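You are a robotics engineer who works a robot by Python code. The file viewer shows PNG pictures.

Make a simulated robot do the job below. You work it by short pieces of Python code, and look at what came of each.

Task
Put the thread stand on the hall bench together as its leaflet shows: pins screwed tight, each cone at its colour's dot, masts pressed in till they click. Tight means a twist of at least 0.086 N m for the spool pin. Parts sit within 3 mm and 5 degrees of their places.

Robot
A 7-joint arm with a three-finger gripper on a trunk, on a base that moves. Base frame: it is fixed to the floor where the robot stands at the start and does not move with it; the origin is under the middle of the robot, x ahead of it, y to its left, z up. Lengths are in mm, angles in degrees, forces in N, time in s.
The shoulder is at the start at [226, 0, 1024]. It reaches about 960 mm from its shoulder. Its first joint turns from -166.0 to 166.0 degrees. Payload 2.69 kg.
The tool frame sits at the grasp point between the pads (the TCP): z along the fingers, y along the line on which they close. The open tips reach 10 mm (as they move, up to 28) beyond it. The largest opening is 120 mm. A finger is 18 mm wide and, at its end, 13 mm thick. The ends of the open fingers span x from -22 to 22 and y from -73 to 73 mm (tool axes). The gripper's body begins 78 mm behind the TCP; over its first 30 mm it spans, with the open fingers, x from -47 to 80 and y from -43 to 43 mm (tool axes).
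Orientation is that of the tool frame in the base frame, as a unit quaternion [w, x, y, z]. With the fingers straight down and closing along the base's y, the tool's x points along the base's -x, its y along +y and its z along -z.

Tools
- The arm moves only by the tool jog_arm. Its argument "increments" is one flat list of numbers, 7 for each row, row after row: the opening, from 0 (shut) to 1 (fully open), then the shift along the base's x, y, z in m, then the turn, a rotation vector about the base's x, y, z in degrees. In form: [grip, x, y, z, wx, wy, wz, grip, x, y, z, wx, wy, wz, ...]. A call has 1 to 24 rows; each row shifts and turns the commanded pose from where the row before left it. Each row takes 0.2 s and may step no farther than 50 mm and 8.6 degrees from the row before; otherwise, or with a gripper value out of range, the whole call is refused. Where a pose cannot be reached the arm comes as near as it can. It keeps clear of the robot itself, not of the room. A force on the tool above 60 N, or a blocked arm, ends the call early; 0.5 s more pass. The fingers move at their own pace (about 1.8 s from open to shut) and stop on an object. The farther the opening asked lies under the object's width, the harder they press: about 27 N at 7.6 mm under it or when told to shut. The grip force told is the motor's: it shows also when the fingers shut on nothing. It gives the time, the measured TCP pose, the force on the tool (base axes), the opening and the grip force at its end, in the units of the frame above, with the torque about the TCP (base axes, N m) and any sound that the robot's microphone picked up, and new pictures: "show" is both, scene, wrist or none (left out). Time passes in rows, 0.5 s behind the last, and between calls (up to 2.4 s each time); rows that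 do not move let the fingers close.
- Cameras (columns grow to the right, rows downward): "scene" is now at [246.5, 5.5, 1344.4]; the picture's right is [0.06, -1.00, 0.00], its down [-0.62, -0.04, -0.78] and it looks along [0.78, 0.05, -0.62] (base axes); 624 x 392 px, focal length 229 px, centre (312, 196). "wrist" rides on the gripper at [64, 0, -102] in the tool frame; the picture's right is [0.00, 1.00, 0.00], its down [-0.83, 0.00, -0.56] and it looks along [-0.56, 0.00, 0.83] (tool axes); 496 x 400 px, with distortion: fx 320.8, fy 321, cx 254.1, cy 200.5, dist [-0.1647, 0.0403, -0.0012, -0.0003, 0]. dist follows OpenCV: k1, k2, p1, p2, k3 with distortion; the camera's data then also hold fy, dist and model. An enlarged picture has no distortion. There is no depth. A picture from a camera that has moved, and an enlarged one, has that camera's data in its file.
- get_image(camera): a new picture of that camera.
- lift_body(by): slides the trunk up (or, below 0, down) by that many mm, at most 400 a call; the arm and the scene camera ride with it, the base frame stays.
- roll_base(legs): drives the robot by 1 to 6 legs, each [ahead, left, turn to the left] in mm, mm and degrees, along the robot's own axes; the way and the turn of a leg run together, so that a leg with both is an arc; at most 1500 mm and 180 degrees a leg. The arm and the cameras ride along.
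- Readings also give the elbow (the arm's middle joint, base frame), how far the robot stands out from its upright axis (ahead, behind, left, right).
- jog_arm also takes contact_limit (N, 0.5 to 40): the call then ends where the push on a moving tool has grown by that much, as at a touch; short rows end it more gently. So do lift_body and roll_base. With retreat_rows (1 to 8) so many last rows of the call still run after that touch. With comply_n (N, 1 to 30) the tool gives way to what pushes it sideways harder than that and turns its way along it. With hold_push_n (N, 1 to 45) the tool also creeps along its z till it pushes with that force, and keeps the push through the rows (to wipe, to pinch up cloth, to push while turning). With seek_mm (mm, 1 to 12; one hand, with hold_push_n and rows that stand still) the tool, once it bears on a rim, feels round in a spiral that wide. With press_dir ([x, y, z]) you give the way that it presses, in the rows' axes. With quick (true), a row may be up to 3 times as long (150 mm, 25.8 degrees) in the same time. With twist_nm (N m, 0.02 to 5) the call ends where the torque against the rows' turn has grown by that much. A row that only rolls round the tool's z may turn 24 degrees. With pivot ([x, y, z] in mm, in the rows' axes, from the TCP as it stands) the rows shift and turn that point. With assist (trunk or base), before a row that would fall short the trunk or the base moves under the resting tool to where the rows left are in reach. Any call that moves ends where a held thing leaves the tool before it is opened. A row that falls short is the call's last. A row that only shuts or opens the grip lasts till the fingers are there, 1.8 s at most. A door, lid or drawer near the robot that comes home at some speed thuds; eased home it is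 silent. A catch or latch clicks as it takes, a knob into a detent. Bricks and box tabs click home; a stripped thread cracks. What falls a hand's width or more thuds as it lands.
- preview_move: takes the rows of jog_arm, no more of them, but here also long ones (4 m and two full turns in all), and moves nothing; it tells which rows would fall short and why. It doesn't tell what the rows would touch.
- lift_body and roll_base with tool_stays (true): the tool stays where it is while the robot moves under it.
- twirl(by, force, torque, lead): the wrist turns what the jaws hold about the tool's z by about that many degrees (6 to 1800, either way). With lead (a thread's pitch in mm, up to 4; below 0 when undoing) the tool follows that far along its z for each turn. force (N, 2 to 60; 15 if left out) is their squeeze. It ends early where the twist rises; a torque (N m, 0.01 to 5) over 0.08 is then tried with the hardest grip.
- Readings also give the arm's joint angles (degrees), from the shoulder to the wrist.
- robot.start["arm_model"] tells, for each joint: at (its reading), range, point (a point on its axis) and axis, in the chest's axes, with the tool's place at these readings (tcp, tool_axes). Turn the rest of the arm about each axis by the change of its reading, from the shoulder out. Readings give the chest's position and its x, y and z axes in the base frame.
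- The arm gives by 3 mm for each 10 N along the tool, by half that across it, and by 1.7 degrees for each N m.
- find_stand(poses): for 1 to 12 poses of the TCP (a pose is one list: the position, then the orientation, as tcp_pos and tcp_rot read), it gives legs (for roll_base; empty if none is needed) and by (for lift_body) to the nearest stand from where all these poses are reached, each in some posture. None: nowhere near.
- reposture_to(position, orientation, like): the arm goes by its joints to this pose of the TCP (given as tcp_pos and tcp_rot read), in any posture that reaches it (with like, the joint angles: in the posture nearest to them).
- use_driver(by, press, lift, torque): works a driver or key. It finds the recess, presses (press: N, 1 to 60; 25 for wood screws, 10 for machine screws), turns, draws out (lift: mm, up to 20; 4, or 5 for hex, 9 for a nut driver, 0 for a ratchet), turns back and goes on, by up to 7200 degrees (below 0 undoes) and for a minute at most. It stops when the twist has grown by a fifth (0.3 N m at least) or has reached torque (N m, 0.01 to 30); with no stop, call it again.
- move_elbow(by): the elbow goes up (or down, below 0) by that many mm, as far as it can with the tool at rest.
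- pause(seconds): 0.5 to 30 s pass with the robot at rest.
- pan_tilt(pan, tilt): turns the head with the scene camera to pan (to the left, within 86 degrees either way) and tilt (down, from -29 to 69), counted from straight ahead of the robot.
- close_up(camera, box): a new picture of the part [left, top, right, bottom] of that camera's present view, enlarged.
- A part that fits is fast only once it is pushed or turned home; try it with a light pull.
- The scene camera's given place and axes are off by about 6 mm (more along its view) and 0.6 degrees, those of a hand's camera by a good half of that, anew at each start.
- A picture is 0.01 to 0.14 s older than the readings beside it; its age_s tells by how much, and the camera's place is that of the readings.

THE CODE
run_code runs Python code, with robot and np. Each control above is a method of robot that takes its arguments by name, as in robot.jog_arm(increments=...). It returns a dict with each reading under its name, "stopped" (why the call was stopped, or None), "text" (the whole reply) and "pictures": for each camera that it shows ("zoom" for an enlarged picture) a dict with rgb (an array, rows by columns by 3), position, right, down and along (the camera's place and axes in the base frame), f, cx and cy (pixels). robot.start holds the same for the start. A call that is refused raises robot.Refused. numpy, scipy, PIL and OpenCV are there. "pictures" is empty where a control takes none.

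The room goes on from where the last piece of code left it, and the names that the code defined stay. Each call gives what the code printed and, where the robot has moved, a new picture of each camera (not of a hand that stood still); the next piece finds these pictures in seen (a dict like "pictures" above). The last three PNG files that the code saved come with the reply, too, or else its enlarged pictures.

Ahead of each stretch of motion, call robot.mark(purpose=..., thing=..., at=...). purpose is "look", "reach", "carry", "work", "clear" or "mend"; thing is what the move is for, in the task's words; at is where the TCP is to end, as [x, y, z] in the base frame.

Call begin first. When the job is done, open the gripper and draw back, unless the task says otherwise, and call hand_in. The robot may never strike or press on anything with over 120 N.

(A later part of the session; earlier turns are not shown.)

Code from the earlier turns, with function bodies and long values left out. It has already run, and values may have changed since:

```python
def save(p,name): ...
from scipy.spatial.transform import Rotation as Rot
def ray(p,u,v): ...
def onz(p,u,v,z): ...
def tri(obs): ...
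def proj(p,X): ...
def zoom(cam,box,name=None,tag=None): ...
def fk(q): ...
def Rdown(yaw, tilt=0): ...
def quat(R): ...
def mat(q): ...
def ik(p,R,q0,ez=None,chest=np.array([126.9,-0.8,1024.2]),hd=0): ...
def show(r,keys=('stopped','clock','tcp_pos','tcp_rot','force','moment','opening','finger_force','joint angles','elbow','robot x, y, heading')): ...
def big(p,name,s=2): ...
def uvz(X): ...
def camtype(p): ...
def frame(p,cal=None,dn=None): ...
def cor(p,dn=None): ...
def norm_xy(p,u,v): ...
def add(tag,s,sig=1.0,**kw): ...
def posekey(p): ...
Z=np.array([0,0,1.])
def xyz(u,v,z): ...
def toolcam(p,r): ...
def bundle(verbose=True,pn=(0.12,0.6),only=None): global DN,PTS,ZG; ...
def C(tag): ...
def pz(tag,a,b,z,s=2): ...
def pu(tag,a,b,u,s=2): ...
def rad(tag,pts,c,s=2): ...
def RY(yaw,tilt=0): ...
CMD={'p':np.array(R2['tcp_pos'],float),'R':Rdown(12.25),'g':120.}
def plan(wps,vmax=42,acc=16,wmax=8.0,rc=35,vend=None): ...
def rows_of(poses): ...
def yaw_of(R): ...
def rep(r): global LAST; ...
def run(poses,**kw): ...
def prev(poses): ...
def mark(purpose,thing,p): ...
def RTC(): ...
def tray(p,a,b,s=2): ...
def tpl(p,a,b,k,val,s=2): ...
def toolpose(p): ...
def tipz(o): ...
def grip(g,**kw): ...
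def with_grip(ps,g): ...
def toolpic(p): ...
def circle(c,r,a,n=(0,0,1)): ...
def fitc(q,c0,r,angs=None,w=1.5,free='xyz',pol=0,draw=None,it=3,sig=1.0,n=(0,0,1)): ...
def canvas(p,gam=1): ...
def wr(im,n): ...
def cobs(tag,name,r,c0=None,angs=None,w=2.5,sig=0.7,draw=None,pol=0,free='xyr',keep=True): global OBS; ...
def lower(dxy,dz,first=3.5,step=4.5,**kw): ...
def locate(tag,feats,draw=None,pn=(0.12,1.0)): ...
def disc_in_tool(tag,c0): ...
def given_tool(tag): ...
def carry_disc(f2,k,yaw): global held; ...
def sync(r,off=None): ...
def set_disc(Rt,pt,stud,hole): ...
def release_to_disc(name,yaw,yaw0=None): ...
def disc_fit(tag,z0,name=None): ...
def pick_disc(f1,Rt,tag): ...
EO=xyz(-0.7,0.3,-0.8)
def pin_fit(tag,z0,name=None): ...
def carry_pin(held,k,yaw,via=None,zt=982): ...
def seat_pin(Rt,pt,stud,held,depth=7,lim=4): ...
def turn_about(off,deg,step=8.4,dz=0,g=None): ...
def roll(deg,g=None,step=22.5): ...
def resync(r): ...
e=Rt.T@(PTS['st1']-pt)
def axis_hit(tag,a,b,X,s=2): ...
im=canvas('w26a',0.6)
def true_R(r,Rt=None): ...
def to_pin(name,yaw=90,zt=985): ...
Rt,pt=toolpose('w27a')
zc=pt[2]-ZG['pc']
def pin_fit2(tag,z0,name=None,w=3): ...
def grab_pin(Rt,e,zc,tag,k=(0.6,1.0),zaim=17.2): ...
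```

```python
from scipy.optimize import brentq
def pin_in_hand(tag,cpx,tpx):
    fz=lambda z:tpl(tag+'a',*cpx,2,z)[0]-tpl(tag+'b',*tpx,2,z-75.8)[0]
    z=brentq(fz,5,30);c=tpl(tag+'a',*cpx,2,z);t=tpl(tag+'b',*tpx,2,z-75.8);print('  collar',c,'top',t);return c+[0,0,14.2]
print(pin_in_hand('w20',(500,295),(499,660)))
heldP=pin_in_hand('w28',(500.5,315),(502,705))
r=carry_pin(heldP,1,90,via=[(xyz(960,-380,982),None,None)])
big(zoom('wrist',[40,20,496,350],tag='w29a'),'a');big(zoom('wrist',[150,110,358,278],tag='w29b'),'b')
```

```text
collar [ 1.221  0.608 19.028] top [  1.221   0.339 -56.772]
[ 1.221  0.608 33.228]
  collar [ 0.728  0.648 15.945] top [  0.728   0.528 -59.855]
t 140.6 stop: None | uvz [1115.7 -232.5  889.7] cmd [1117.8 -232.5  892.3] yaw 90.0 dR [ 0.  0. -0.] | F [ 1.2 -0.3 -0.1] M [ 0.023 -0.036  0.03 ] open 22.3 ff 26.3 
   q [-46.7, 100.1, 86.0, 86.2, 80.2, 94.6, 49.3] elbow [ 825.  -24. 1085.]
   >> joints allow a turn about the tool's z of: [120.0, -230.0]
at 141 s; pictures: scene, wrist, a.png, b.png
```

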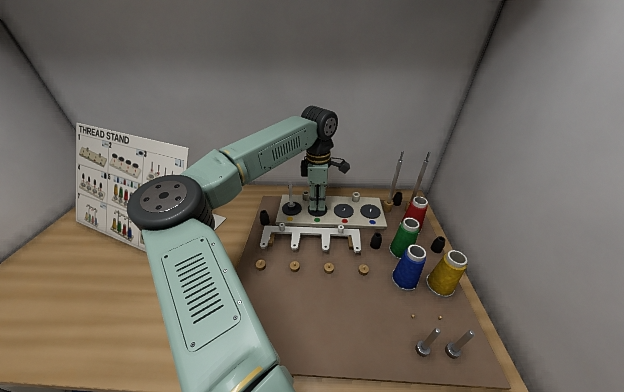

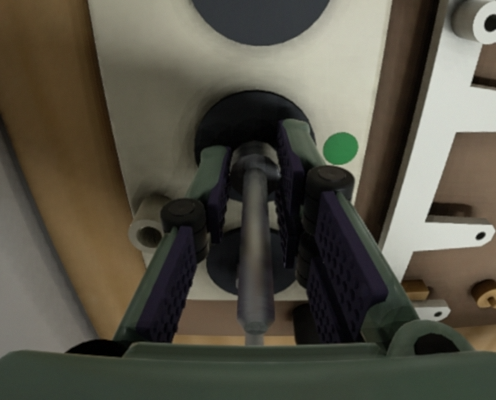

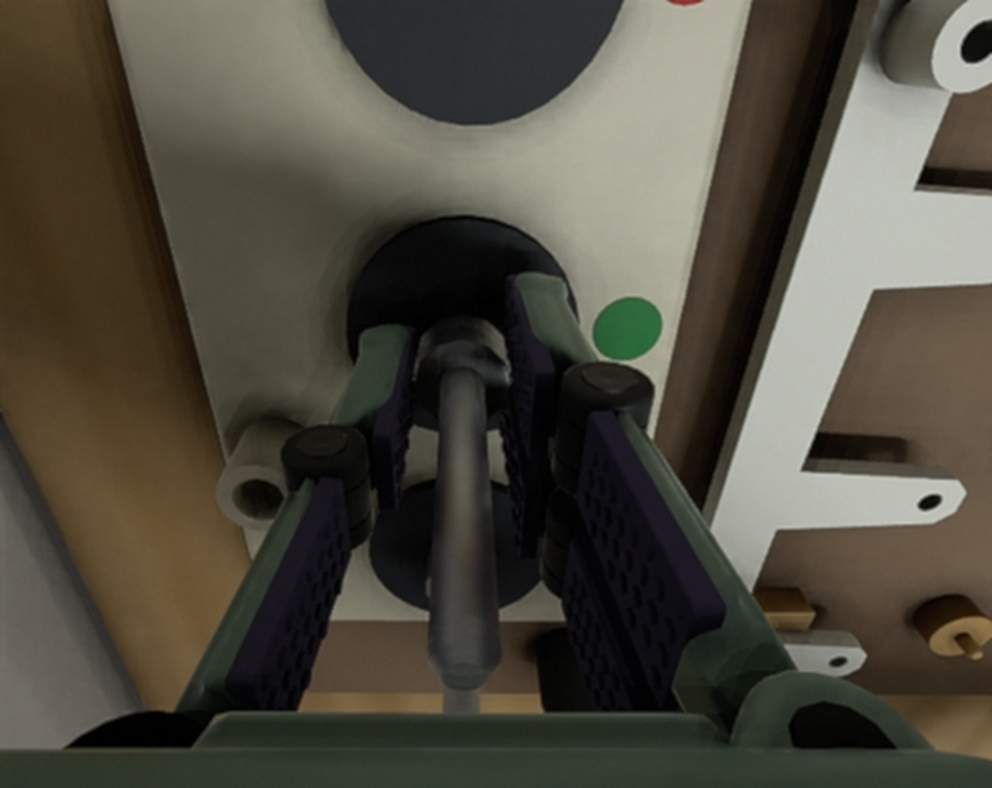

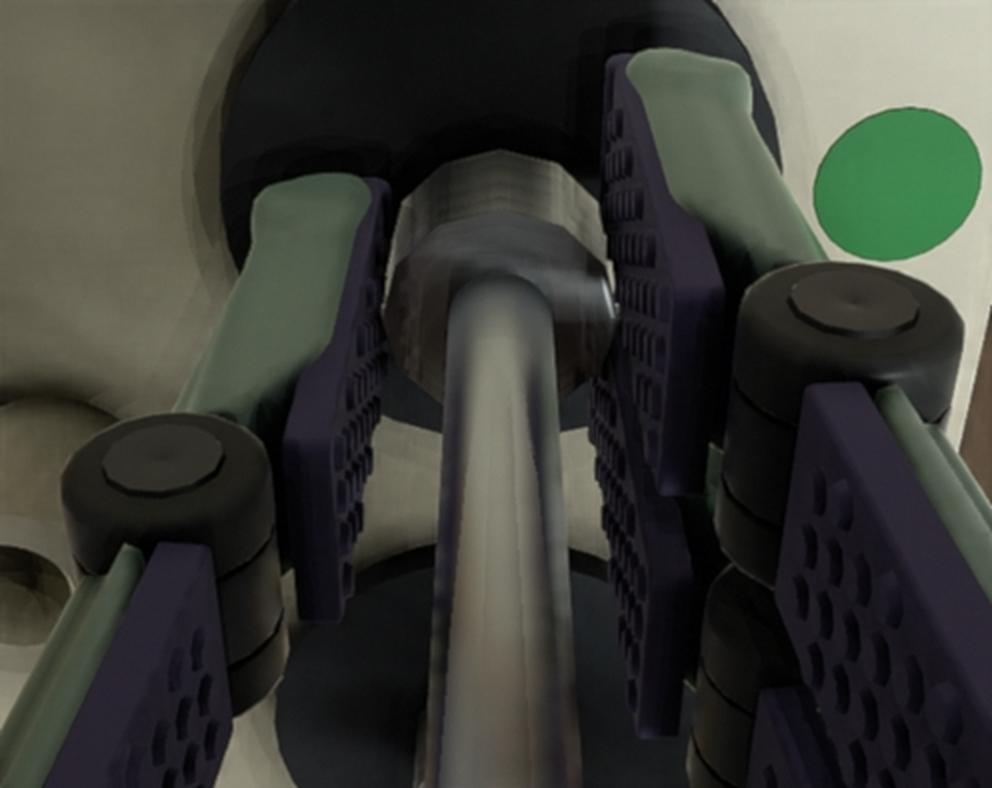

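```python
Rt,pt=locate('w29a',[('sockL',7.1,None),('dotG',9.3,None),('eye2',2.8,None)]);e=Rt.T@(PTS['st2']-pt);print('stud in tool',e,'pin',heldP)
def press_pin(Rt,pt,stud,held,k=0.8):
    e=Rt.T@(stud-pt)-held;dxy=Rt@np.array([e[0],e[1],0])*k;dxy[2]=0;print('corr',uvz(dxy),'gap',e[2])
    mark('carry','spool pin',pt+dxy-Z*(e[2]+5.7))
    if np.linalg.norm(dxy)>0.5: run([(CMD['p']+dxy-Z*max(e[2]-1.5,0),CMD['R'],14)]);dxy=dxy*0
    return run([(CMD['p']+dxy,CMD['R'],14)]*6,hold_push_n=6)
assert np.abs(e[:2]-heldP[:2]).max()<2.5
r=press_pin(Rt,pt,PTS['st2'],heldP)
zoom('wrist',[40,20,496,350],tag='w30a');big(zoom('wrist',[150,110,358,278],tag='w30b'),'b')
Rt,pt=locate('w30a',[('sockL',7.1,None),('dotG',9.3,None),('eye2',2.8,None)]);e=Rt.T@(PTS['st2']-pt);print('stud in tool',e,'sunk',heldP[2]-e[2])
```

```text
locate dn [-0.    0.15  0.11  0.5  -1.03  1.53] res [ 0.08 -0.05 -0.11 -0.03  0.04  0.07] r [(6.26, 0.15), (9.27, 0.08), (2.84, 0.17)]
  tool [1117.43 -231.72  889.17] -cmd [-0.41  0.8  -3.16] yaw 90.29 [0.01 0.11 0.29]
stud in tool [ 1.238  0.885 31.785] pin [ 0.728  0.648 30.145]
corr [-0.188 -0.409  0.   ] gap 1.6406164420900815
t 141.9 stop: None | uvz [1116.1 -232.7  882.1] cmd [1117.7 -232.9  892.3] yaw 90.0 dR [ 0.  0. -0.] | F [-0.9  0.4  5.5] M [ 0.026  0.025 -0.05 ] open 22.3 ff 26.5 
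   q [-46.8, 99.5, 86.5, 86.6, 80.7, 94.0, 49.1] elbow [ 820.  -24. 1084.]
   >> mean force: [-0.11, -0.05, 1.91] | joints allow a turn about the tool's z of: [120.0, -230.0]
  locate dn [-0.01 -0.02 -0.11  0.49  0.06 -0.49] res [ 0.03  0.09  0.01 -0.12 -0.02  0.03] r [(6.88, 0.14), (9.15, 0.08), (2.82, 0.17)]
  tool [1117.   -232.64  882.27] -cmd [ -0.65   0.28 -10.06] yaw 90.23 [ 0.07 -0.09  0.23]
stud in tool [ 0.32   0.553 24.879] sunk 5.265759268449273
at 142 s; pictures: scene, wrist, b.png
```

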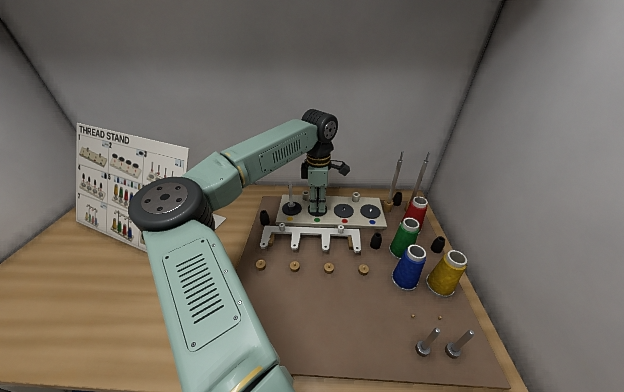

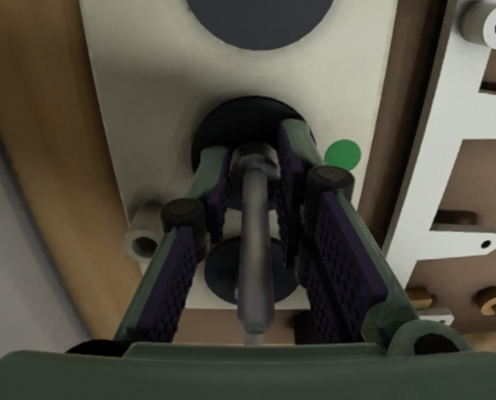

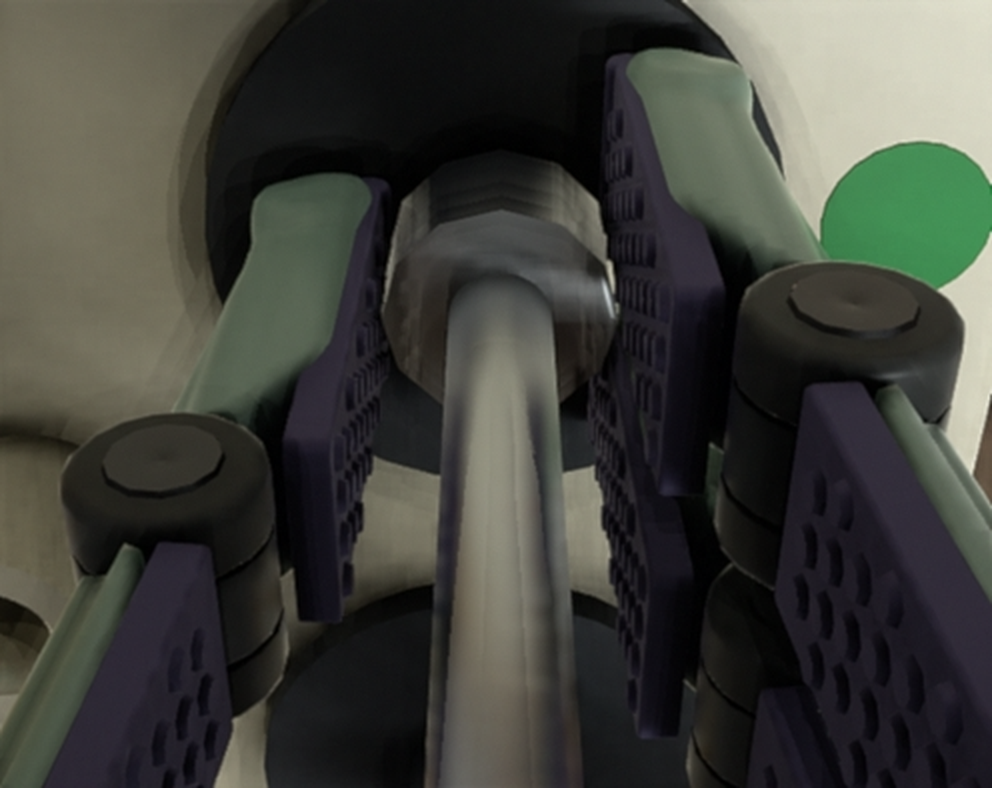

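```python
def start_thread(pt,piv,F):
    CMD['p']=CMD['p']*[1,1,0]+Z*(pt[2]+1.0-0.3*F)
    mark('work','spool pin',pt)
    ps=turn_about(piv,90,dz=0.25)
    r=run(ps,twist_nm=0.15);assert not r['stopped']
    Fl=np.array(r['force'])*[1,1,0]
    cen=CMD['p']+CMD['R']@np.array([piv[0],piv[1],0])+Fl*0.1;cen[2]=884.3
    return run([(CMD['p'].copy(),CMD['R'],30),(cen,CMD['R'],30)])
r=start_thread(pt,[0.6,0.6],5.5)
zoom('wrist',[20,10,496,300],tag='w31a');big(zoom('wrist',[150,110,358,278],tag='w31b'),'b')
Rt,pt=locate('w31a',[('dotY',9.3,None),('dotG',9.3,None),('dotR',9.3,None)]);e=Rt.T@(PTS['st2']-pt);print('stud in tool',e)
```

```text
t 144.6 stop: None | uvz [1116.  -235.4  882.9] cmd [1117.7 -234.1  881.4] yaw 0.2 dR [-0.1  0.1  0.2] | F [-0.6 -0.3  3.5] M [0.02  0.088 0.   ] open 22.3 ff 25.9 
   q [-46.5, 97.0, 83.8, 86.7, 83.4, 96.5, 138.5] elbow [ 825.  -23. 1072.]
   >> joints allow a turn about the tool's z of: [30.0, -320.0]
t 145.6 stop: None | uvz [1116.3 -234.   883.2] cmd [1117.  -233.5  884.3] yaw 0.1 dR [-0.1 -0.   0.1] | F [ 0.6 -0.1  0.3] M [-0.041 -0.001  0.   ] open 30.0 ff 0.1 
   q [-46.5, 97.1, 83.8, 86.7, 83.3, 96.5, 138.5] elbow [ 825.  -25. 1071.]
   >> joints allow a turn about the tool's z of: [30.0, -320.0]
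  locate dn [ 0.04  0.09 -0.06  0.77 -0.87 -0.51] res [ 0.02 -0.   -0.03 -0.05  0.02  0.04] r [(9.14, 0.08), (9.23, 0.04), (9.15, 0.05)]
  tool [1116.54 -233.76  883.2 ] -cmd [-0.45 -0.22 -1.1 ] yaw 0.46 [ 0.06 -0.16  0.46]
stud in tool [ 0.116  0.815 25.809]
at 146 s; pictures: scene, wrist, b.png
```

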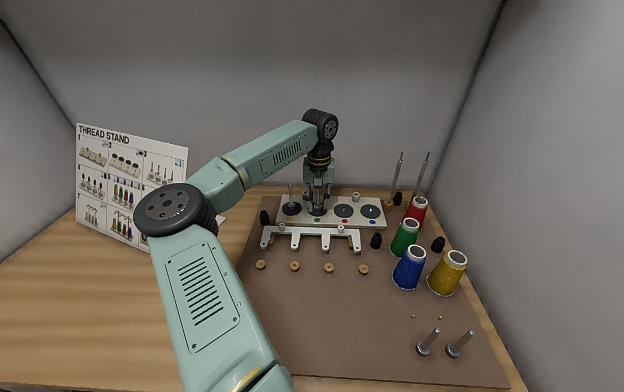

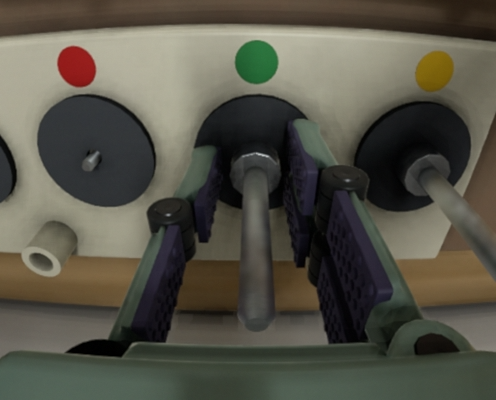

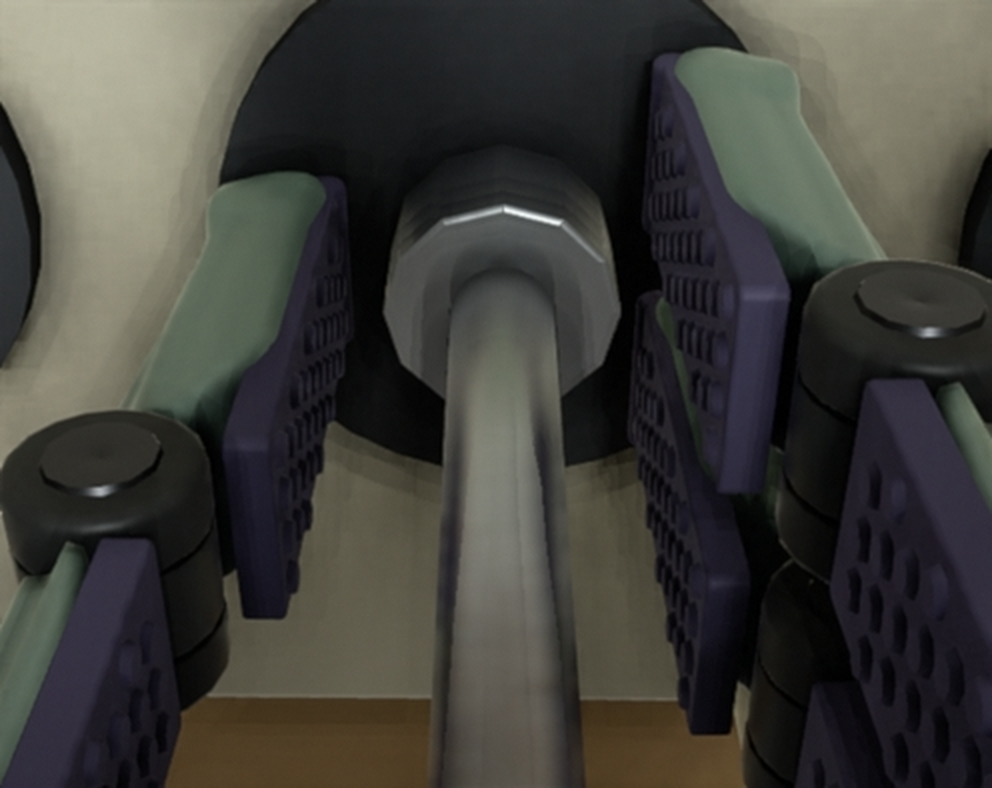

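```python
mark('work','spool pin',pt-Z*2.7)
r=robot.twirl(by=1200,force=20,torque=0.13,lead=1.0);resync(r)
big(zoom('wrist',[0,0,496,350],tag='w32a'),'a');big(zoom('wrist',[150,110,358,278],tag='w32b'),'b');big(zoom('scene',[270,165,374,230],tag='s32a'),'c')
```

```text
t 215.1 stop: the twist at the wrist rose to the torque asked for | uvz [1117.1 -233.3  880.8] cmd [1118.1 -233.   881.6] yaw 130.8 dR [ 0.5  0.5 -0. ] | F [0.7 0.3 1.2] M [-0.029  0.007  0.01 ] open 33.5 ff 0.1 
   q [-46.3, 105.2, 92.9, 86.2, 74.8, 89.0, 9.3] elbow [ 821.  -31. 1116.]
   >> mean force: [-0.02, -0.15, 0.05] | fingers rolled: 989.0 | strokes: 8 | stopped: the twist at the wrist rose to the torque asked for
at 215 s; pictures: scene, wrist, a.png, b.png, c.png
```

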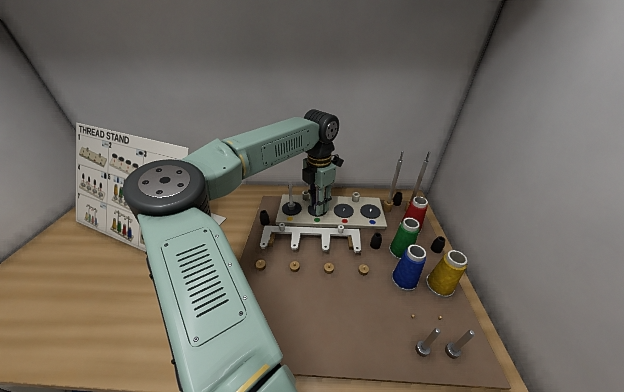

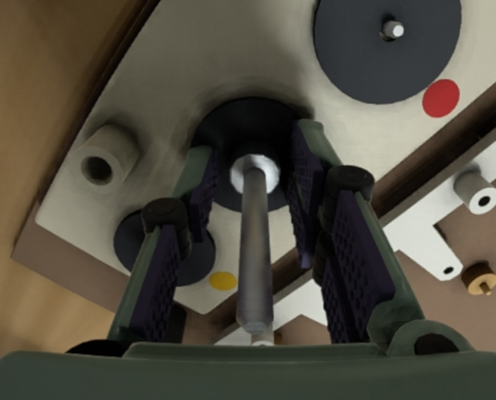

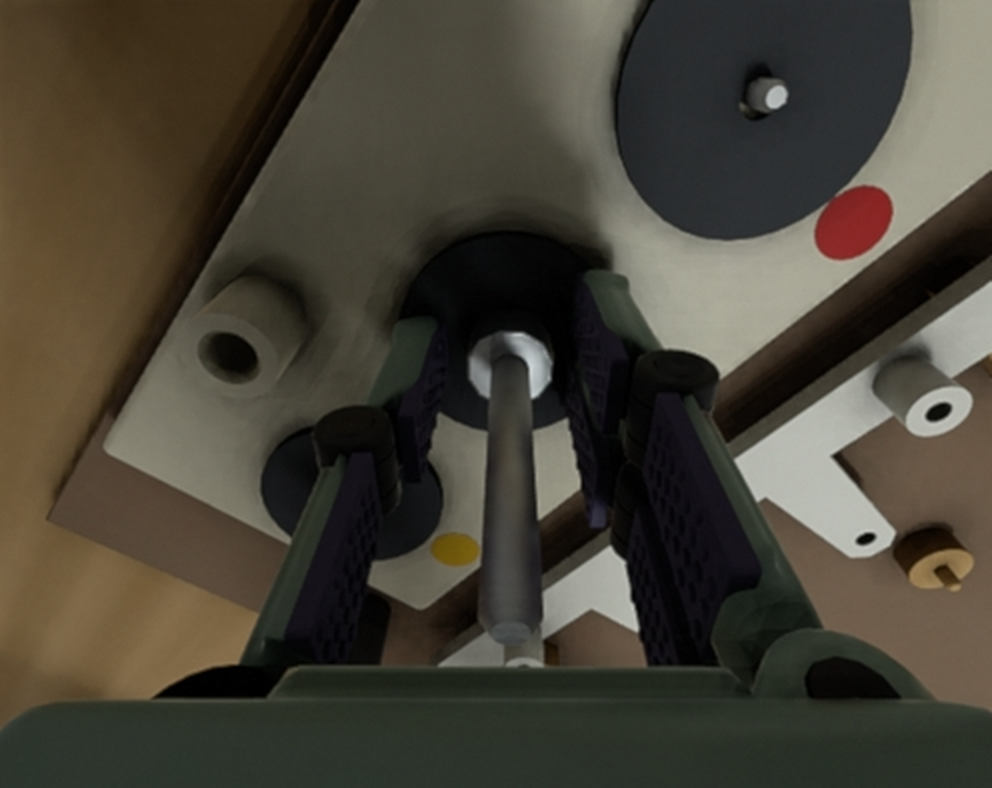

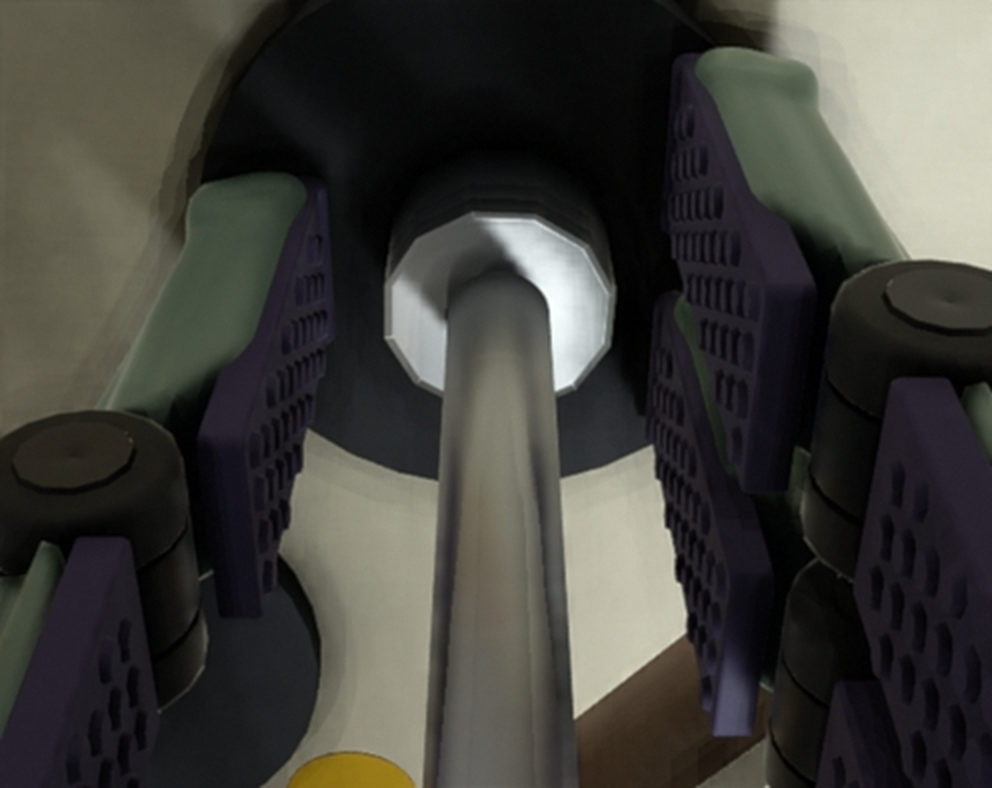

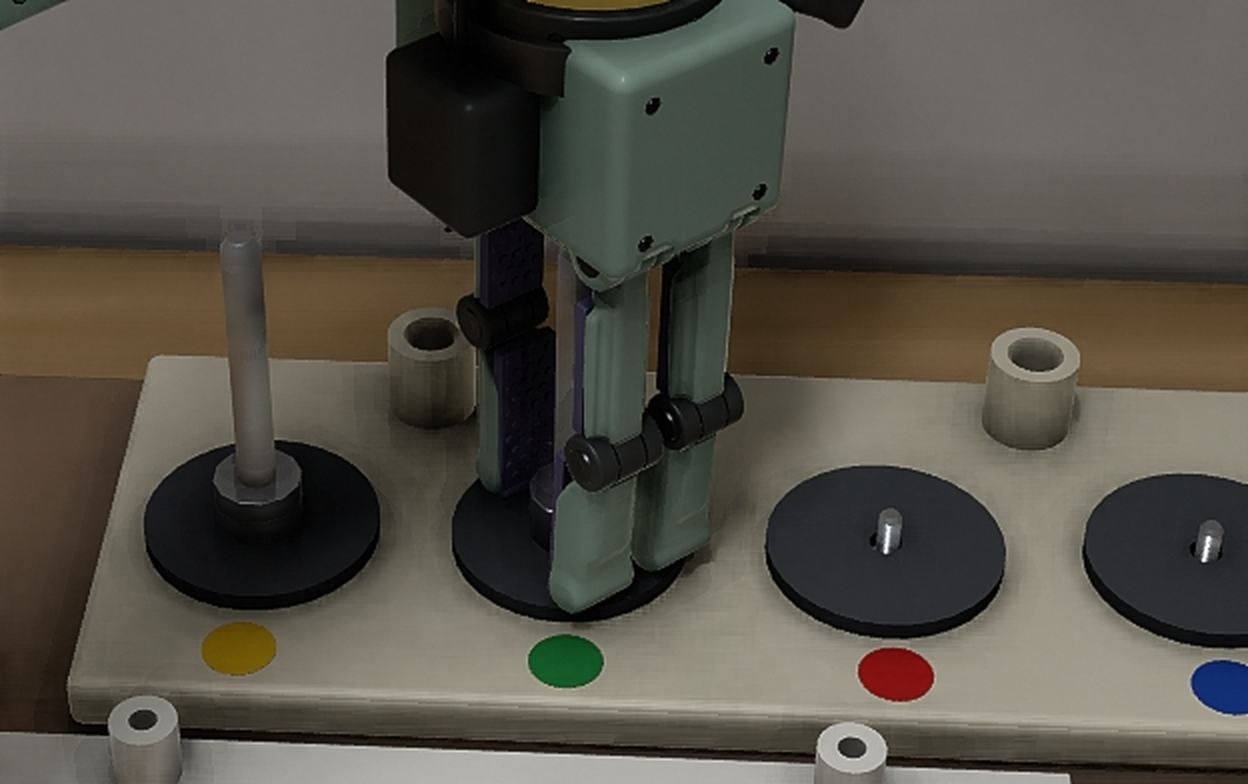

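```python
Rt,pt=locate('w32a',[('sockL',7.1,None),('dotY',9.3,None),('dotR',9.3,None),('bossR',2.8,None)])
print('pin top',axis_hit('w32a',511,632,PTS['st2']),'collar top',axis_hit('w32b',499,310,PTS['st2']), 'pin1 top',axis_hit('s32a',240,237,PTS['st1']))
CMD['R']=mat(LAST['tcp_rot']);CMD['p']=pt-EO
r=to_pin('pinFLc')
big(zoom('wrist',[150,70,358,238],tag='w33a'),'a')
Rt,pt=toolpose('w33a');zc=pt[2]-ZG['pc'];print(uvz(pt-CMD['p']),zc)
f=pin_fit2('w33a',zc,'b')
```

```text
locate dn [-0.19 -0.02  0.05  0.65 -1.29 -0.77] res [ 0.01 -0.17  0.11  0.21  0.07 -0.16 -0.18  0.11] r [(7.11, 0.12), (8.83, 0.13), (9.2, 0.09), (2.65, 0.16)]
  tool [1117.5  -233.1   880.36] -cmd [-0.56 -0.11 -1.24] yaw 131.07 [0.65 0.78 0.3 ]
pin top (array([1116.591, -232.85 ,  938.186]), np.float64(0.13244523510506323)) collar top (array([1116.613, -232.831,  861.348]), np.float64(0.16152031237978012)) pin1 top (array([1116.681, -151.38 ,  939.155]), np.float64(0.17635943701809934))
preview: 18 rows; every row is in reach
t 219.1 stop: None | uvz [ 748.2 -443.   883.5] cmd [ 749.7 -442.9  882. ] yaw 90.3 dR [0.2 0.3 0.3] | F [-0.3  1.   0.7] M [-0.004 -0.02  -0.01 ] open 33.5 ff 0.0 
   q [-33.5, 107.7, 75.1, 144.3, 67.6, 84.2, -22.8] elbow [ 858. -100. 1142.]
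   >> joints allow a turn about the tool's z of: [200.0, -150.0]
[-0.611  0.525  0.274] 40.51502185882555
  collar (array([ 0.085,  0.036, 40.515]), 11.24, 0.0935524781287631, 58)
at 219 s; pictures: scene, wrist, a.png, b.png
```

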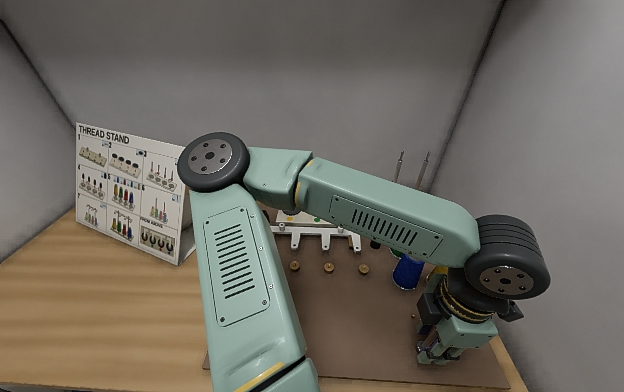

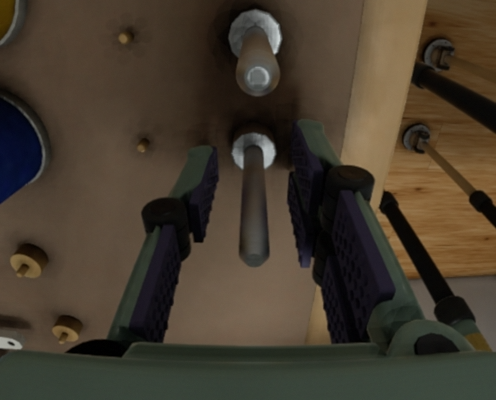

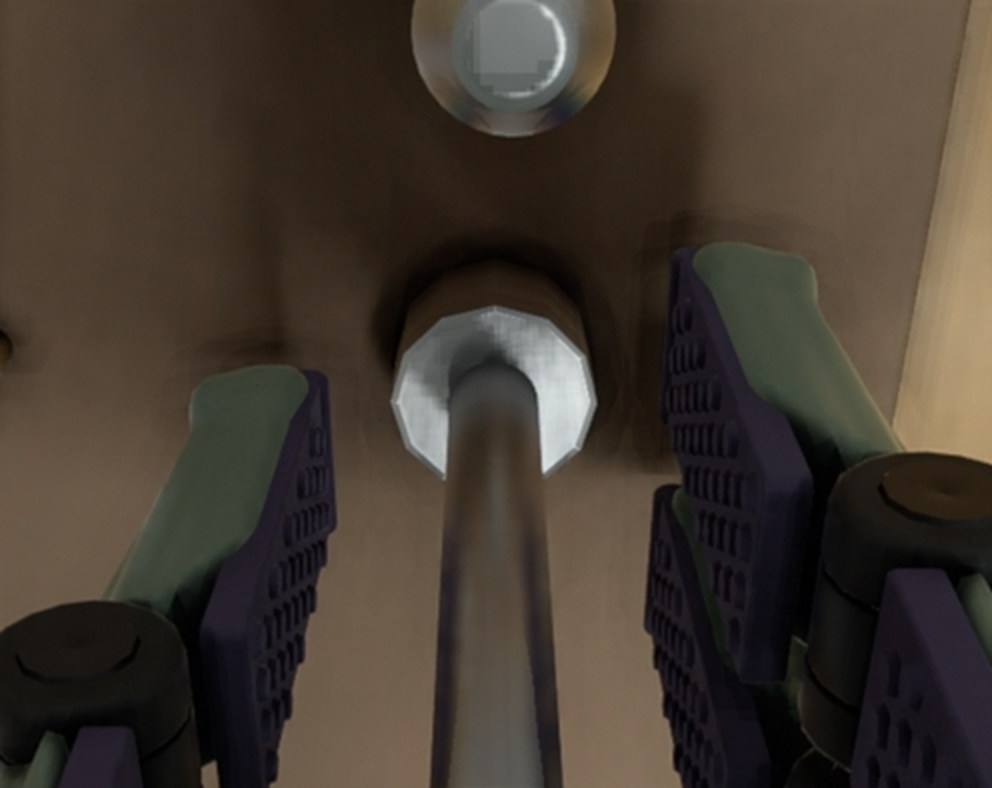

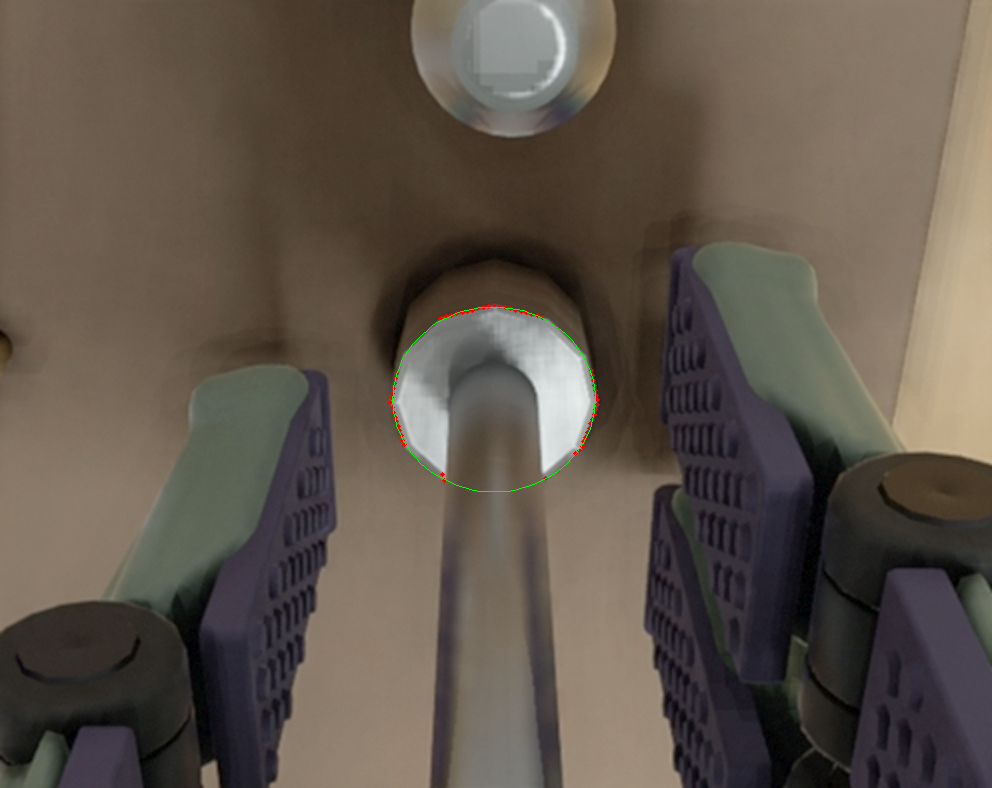

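```python
def grab_pin(Rt,e,zc,tag,k=(0.6,1.0),zaim=17.5,yaw=90):
    d=Rt@np.array([e[0]*k[0],(e[1]-0.5)*k[1],0]);d[2]=0
    goal=CMD['p']+d-Z*(zc-zaim)
    ps=with_grip(plan([(goal+Z*10,RY(yaw),32),(goal,None,30)],acc=12),14);prev(ps)
    mark('reach','spool pin',goal+EO)
    r=run(ps)
    big(zoom('wrist',[150,110,358,278],tag=tag+'a'),'a');big(zoom('wrist',[130,140,378,345],tag=tag+'b'),'b');return r
CMD['R']=Rot.from_rotvec(np.radians([0.25,0.35,0.3])).as_matrix()@CMD['R']
r=grab_pin(Rt,f[0],zc,'w34')
```

```text
preview: 4 rows; every row is in reach
t 221.2 stop: None | uvz [ 748.6 -440.6  858.9] cmd [ 750.2 -442.9  859. ] yaw 89.7 dR [-0.4 -0.4 -0.3] | F [-0.4  1.1  3.6] M [-0.012 -0.008  0.01 ] open 22.0 ff 26.6 
   q [-33.5, 106.5, 79.5, 146.2, 72.7, 81.8, -23.3] elbow [ 857.  -98. 1133.]
   >> joints allow a turn about the tool's z of: [200.0, -150.0]
at 221 s; pictures: scene, wrist, a.png, b.png
```

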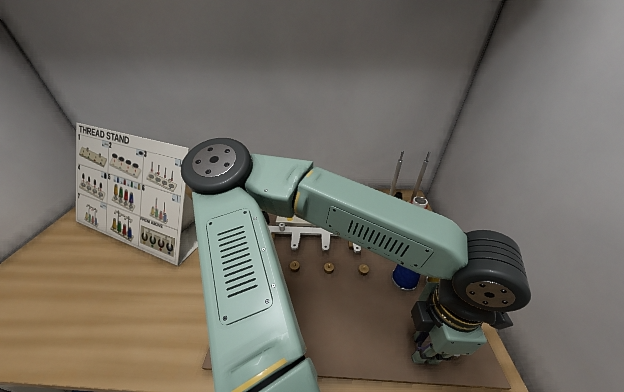

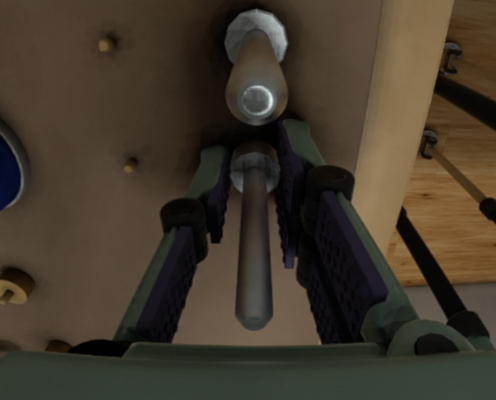

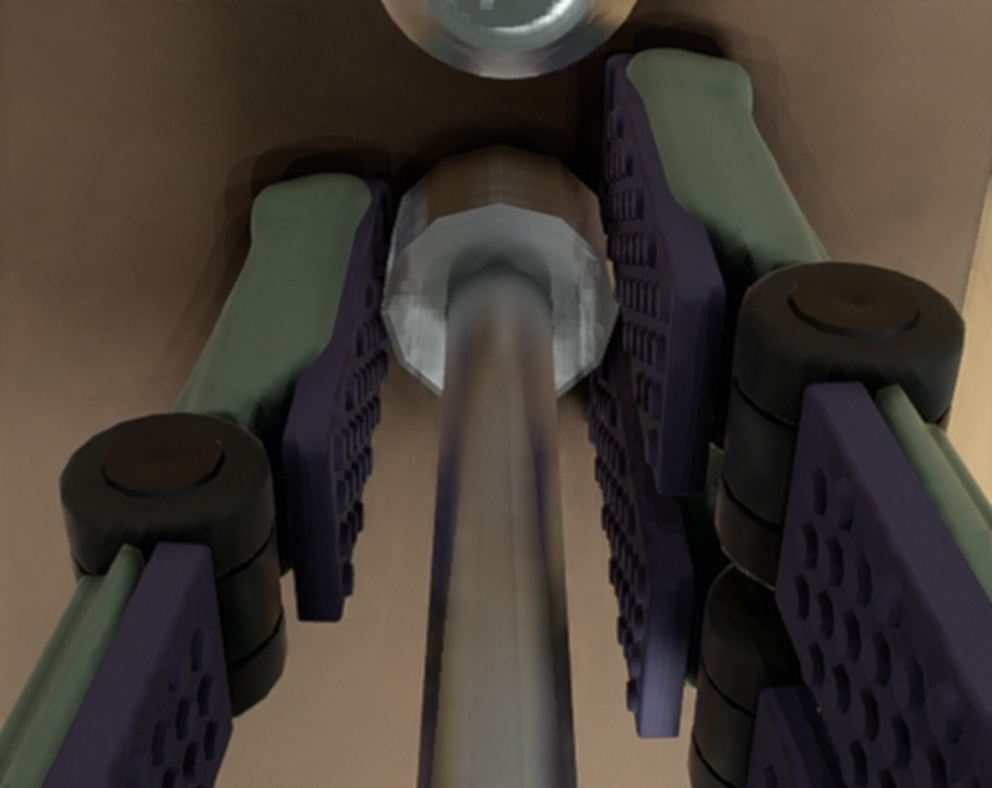

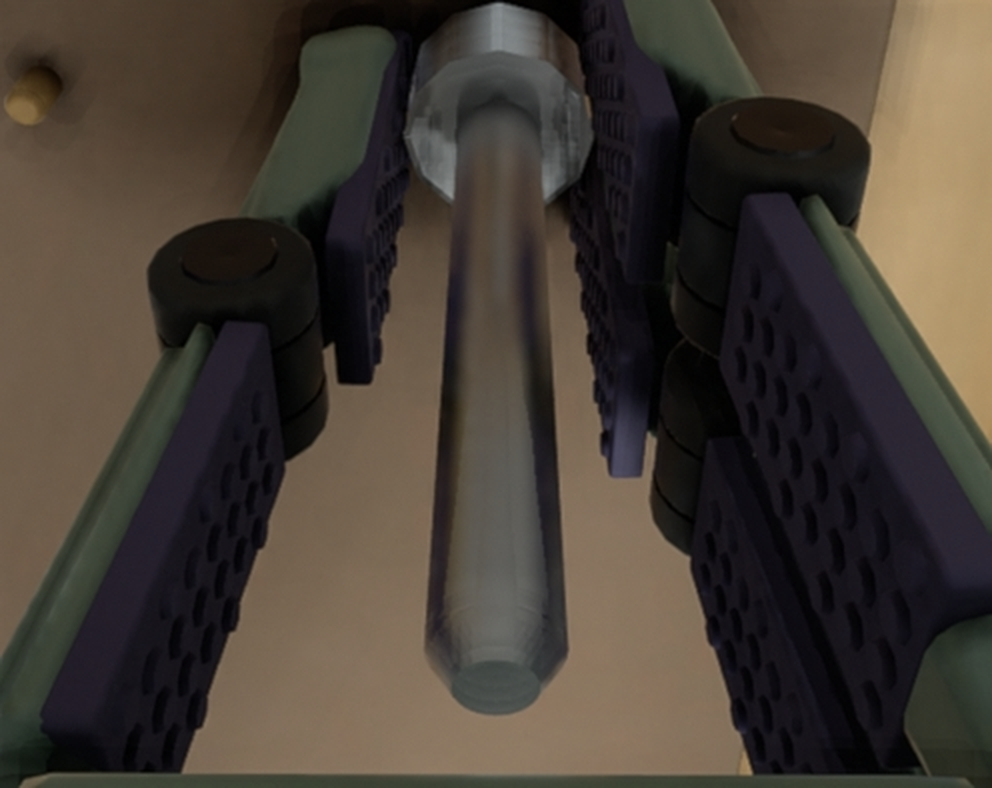

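```python
heldP=pin_in_hand('w34',(500,309),(496,687))
CMD['R']=Rot.from_rotvec(np.radians([-0.12,-0.12,0])).as_matrix()@CMD['R']
r=carry_pin(heldP,2,90,via=[(xyz(930,-365,982),RY(90),None)])
big(zoom('wrist',[40,20,496,350],tag='w35a'),'a');big(zoom('wrist',[150,110,358,278],tag='w35b'),'b')
Rt,pt=locate('w35a',[('sockR',7.1,None),('dotR',9.3,None),('bossR',2.8,None)]);e=Rt.T@(PTS['st3']-pt);print('stud in tool',e,'pin',heldP)
```

```text
collar [ 0.572  0.605 17.4  ] top [  0.572   0.135 -58.4  ]
t 225.2 stop: None | uvz [1116.  -313.7  893.8] cmd [1117.6 -314.6  893.8] yaw 89.7 dR [ 0.  -0.2 -0.3] | F [ 0.6  0.1 -0.5] M [0.012 0.008 0.04 ] open 22.0 ff 25.8 
   q [-38.4, 100.3, 85.6, 85.9, 80.1, 94.8, 41.3] elbow [ 852.  -66. 1090.]
   >> joints allow a turn about the tool's z of: [130.0, -220.0]
  locate dn [ 0.05 -0.   -0.01 -0.28 -0.48  1.39] res [ 0.02  0.04 -0.01 -0.11 -0.01  0.06] r [(7.06, 0.08), (9.16, 0.07), (2.69, 0.14)]
  tool [1116.27 -313.48  893.64] -cmd [-1.29  1.16 -0.13] yaw 90.09 [-0.04 -0.23  0.09]
stud in tool [ 1.378  0.148 36.274] pin [ 0.572  0.605 31.6  ]
at 225 s; pictures: scene, wrist, a.png, b.png
```

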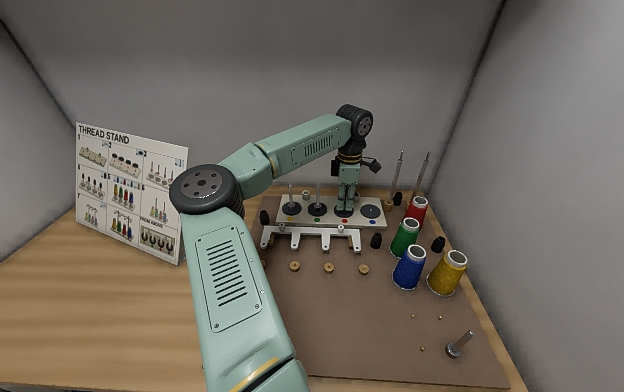

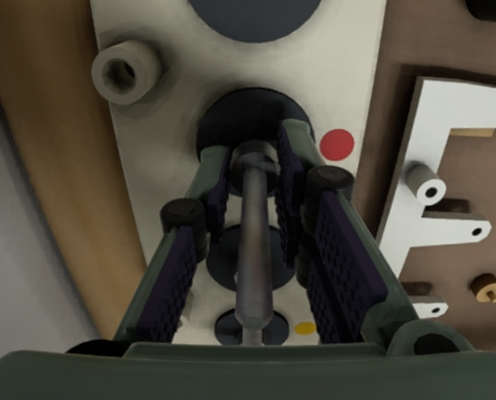

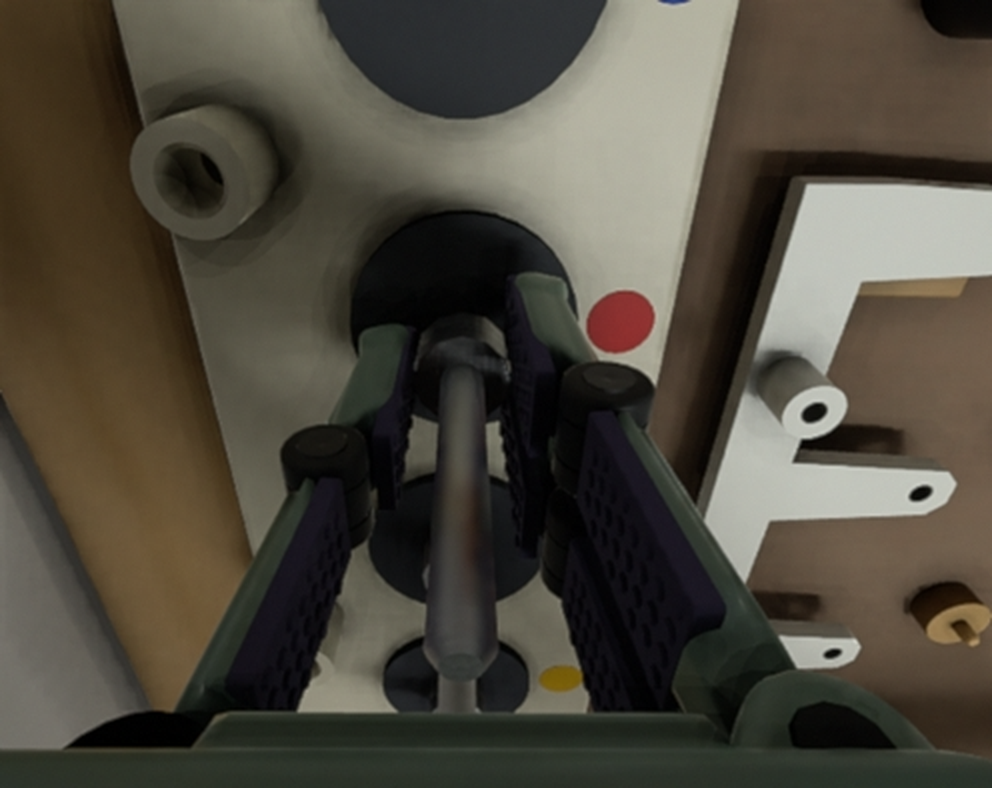

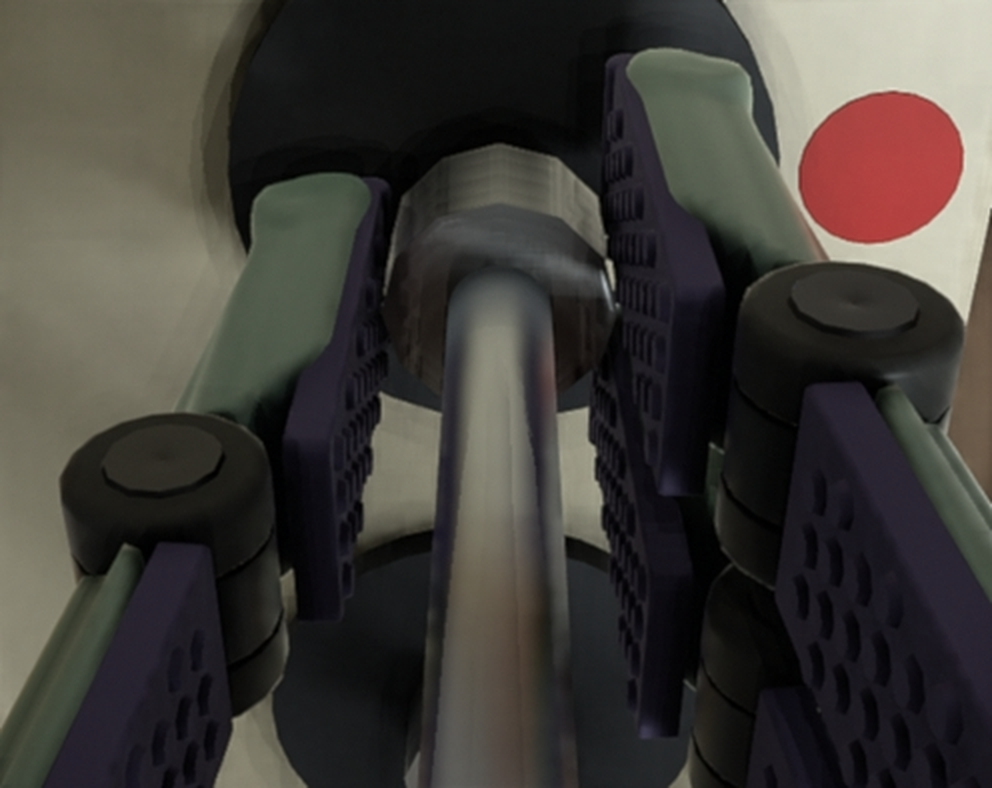

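```python
r=press_pin(Rt,pt,PTS['st3'],heldP,k=0.7)
zoom('wrist',[40,20,496,350],tag='w36a')
Rt,pt=locate('w36a',[('sockR',7.1,None),('dotR',9.3,None),('bossR',2.8,None)]);e=Rt.T@(PTS['st3']-pt);sunk=heldP[2]-e[2];print('stud in tool',e,'sunk',sunk)
assert sunk>4.3 and r['force'][2]>3
r=start_thread(pt,[0.55,0.55],r['force'][2])
zoom('wrist',[20,10,496,300],tag='w37a');big(zoom('wrist',[150,110,358,278],tag='w37b'),'b')
Rt,pt=locate('w37a',[('dotB',9.3,None),('dotG',9.3,None),('dotR',9.3,None)]);e=Rt.T@(PTS['st3']-pt);print('stud in tool',e)
big(zoom('scene',[300,135,440,235],tag='s37a'),'c')
```

```text
corr [ 0.321 -0.563  0.   ] gap 4.673989719924773
t 225.8 stop: None | uvz [1114.3 -314.5  890.7] cmd [1117.9 -315.2  890.6] yaw 89.7 dR [-0.1 -0.1 -0.3] | F [ 0.9  0.7 -0.1] M [0.002 0.01  0.04 ] open 22.0 ff 26.4 
   q [-38.3, 100.0, 85.8, 86.0, 80.3, 94.6, 41.1] elbow [ 853.  -68. 1092.]
   >> joints allow a turn about the tool's z of: [130.0, -220.0]
t 227.2 stop: None | uvz [1115.8 -314.6  883.3] cmd [1117.9 -315.2  890.6] yaw 89.7 dR [ 0.  -0.2 -0.3] | F [0.3 2.6 5.8] M [0.013 0.059 0.   ] open 22.0 ff 26.5 
   q [-38.3, 99.4, 86.4, 86.3, 80.9, 94.0, 41.0] elbow [ 856.  -65. 1086.]
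   >> mean force: [0.5, 0.66, 1.56] | joints allow a turn about the tool's z of: [130.0, -220.0]
  locate dn [ 0.05  0.08 -0.07  0.08 -0.56 -0.4 ] res [ 0.03  0.06 -0.12 -0.16  0.09  0.09] r [(7.1, 0.1), (9.2, 0.1), (2.75, 0.14)]
  tool [1116.78 -314.36  882.9 ] -cmd [-1.11  0.84 -7.7 ] yaw 90.26 [-0.04 -0.24  0.26]
stud in tool [ 0.503  0.622 25.525] sunk 6.074891982874316
t 229.8 stop: None | uvz [1116.5 -315.8  883.1] cmd [1117.9 -316.3  881.9] yaw -0.1 dR [-0.1 -0.2 -0.1] | F [2.3 1.  5.7] M [ 0.029 -0.099 -0.03 ] open 22.0 ff 26.3 
   q [-38.0, 97.0, 83.8, 86.2, 83.5, 96.5, 130.6] elbow [ 854.  -64. 1072.]
   >> joints allow a turn about the tool's z of: [40.0, -310.0]
t 231.2 stop: None | uvz [1114.6 -316.3  881.7] cmd [1117.6 -315.6  884.3] yaw -0.1 dR [-0.1 -0.2 -0.1] | F [-0.1 -0.5  0.8] M [-0.015  0.024 -0.02 ] open 30.2 ff 0.1 
   q [-38.1, 97.0, 83.8, 86.5, 83.5, 96.4, 130.4] elbow [ 856.  -67. 1071.]
   >> joints allow a turn about the tool's z of: [40.0, -310.0]
  locate dn [-0.    0.15 -0.14  0.85  0.05  0.07] res [ 0.03  0.04  0.03 -0.07 -0.05  0.03] r [(9.17, 0.06), (9.24, 0.08), (9.15, 0.06)]
  tool [1115.66 -315.4   881.74] -cmd [-1.9   0.25 -2.56] yaw 0.43 [-0.   -0.18  0.43]
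stud in tool [-0.528  0.502 24.367]
at 231 s; pictures: scene, wrist, b.png, c.png
```

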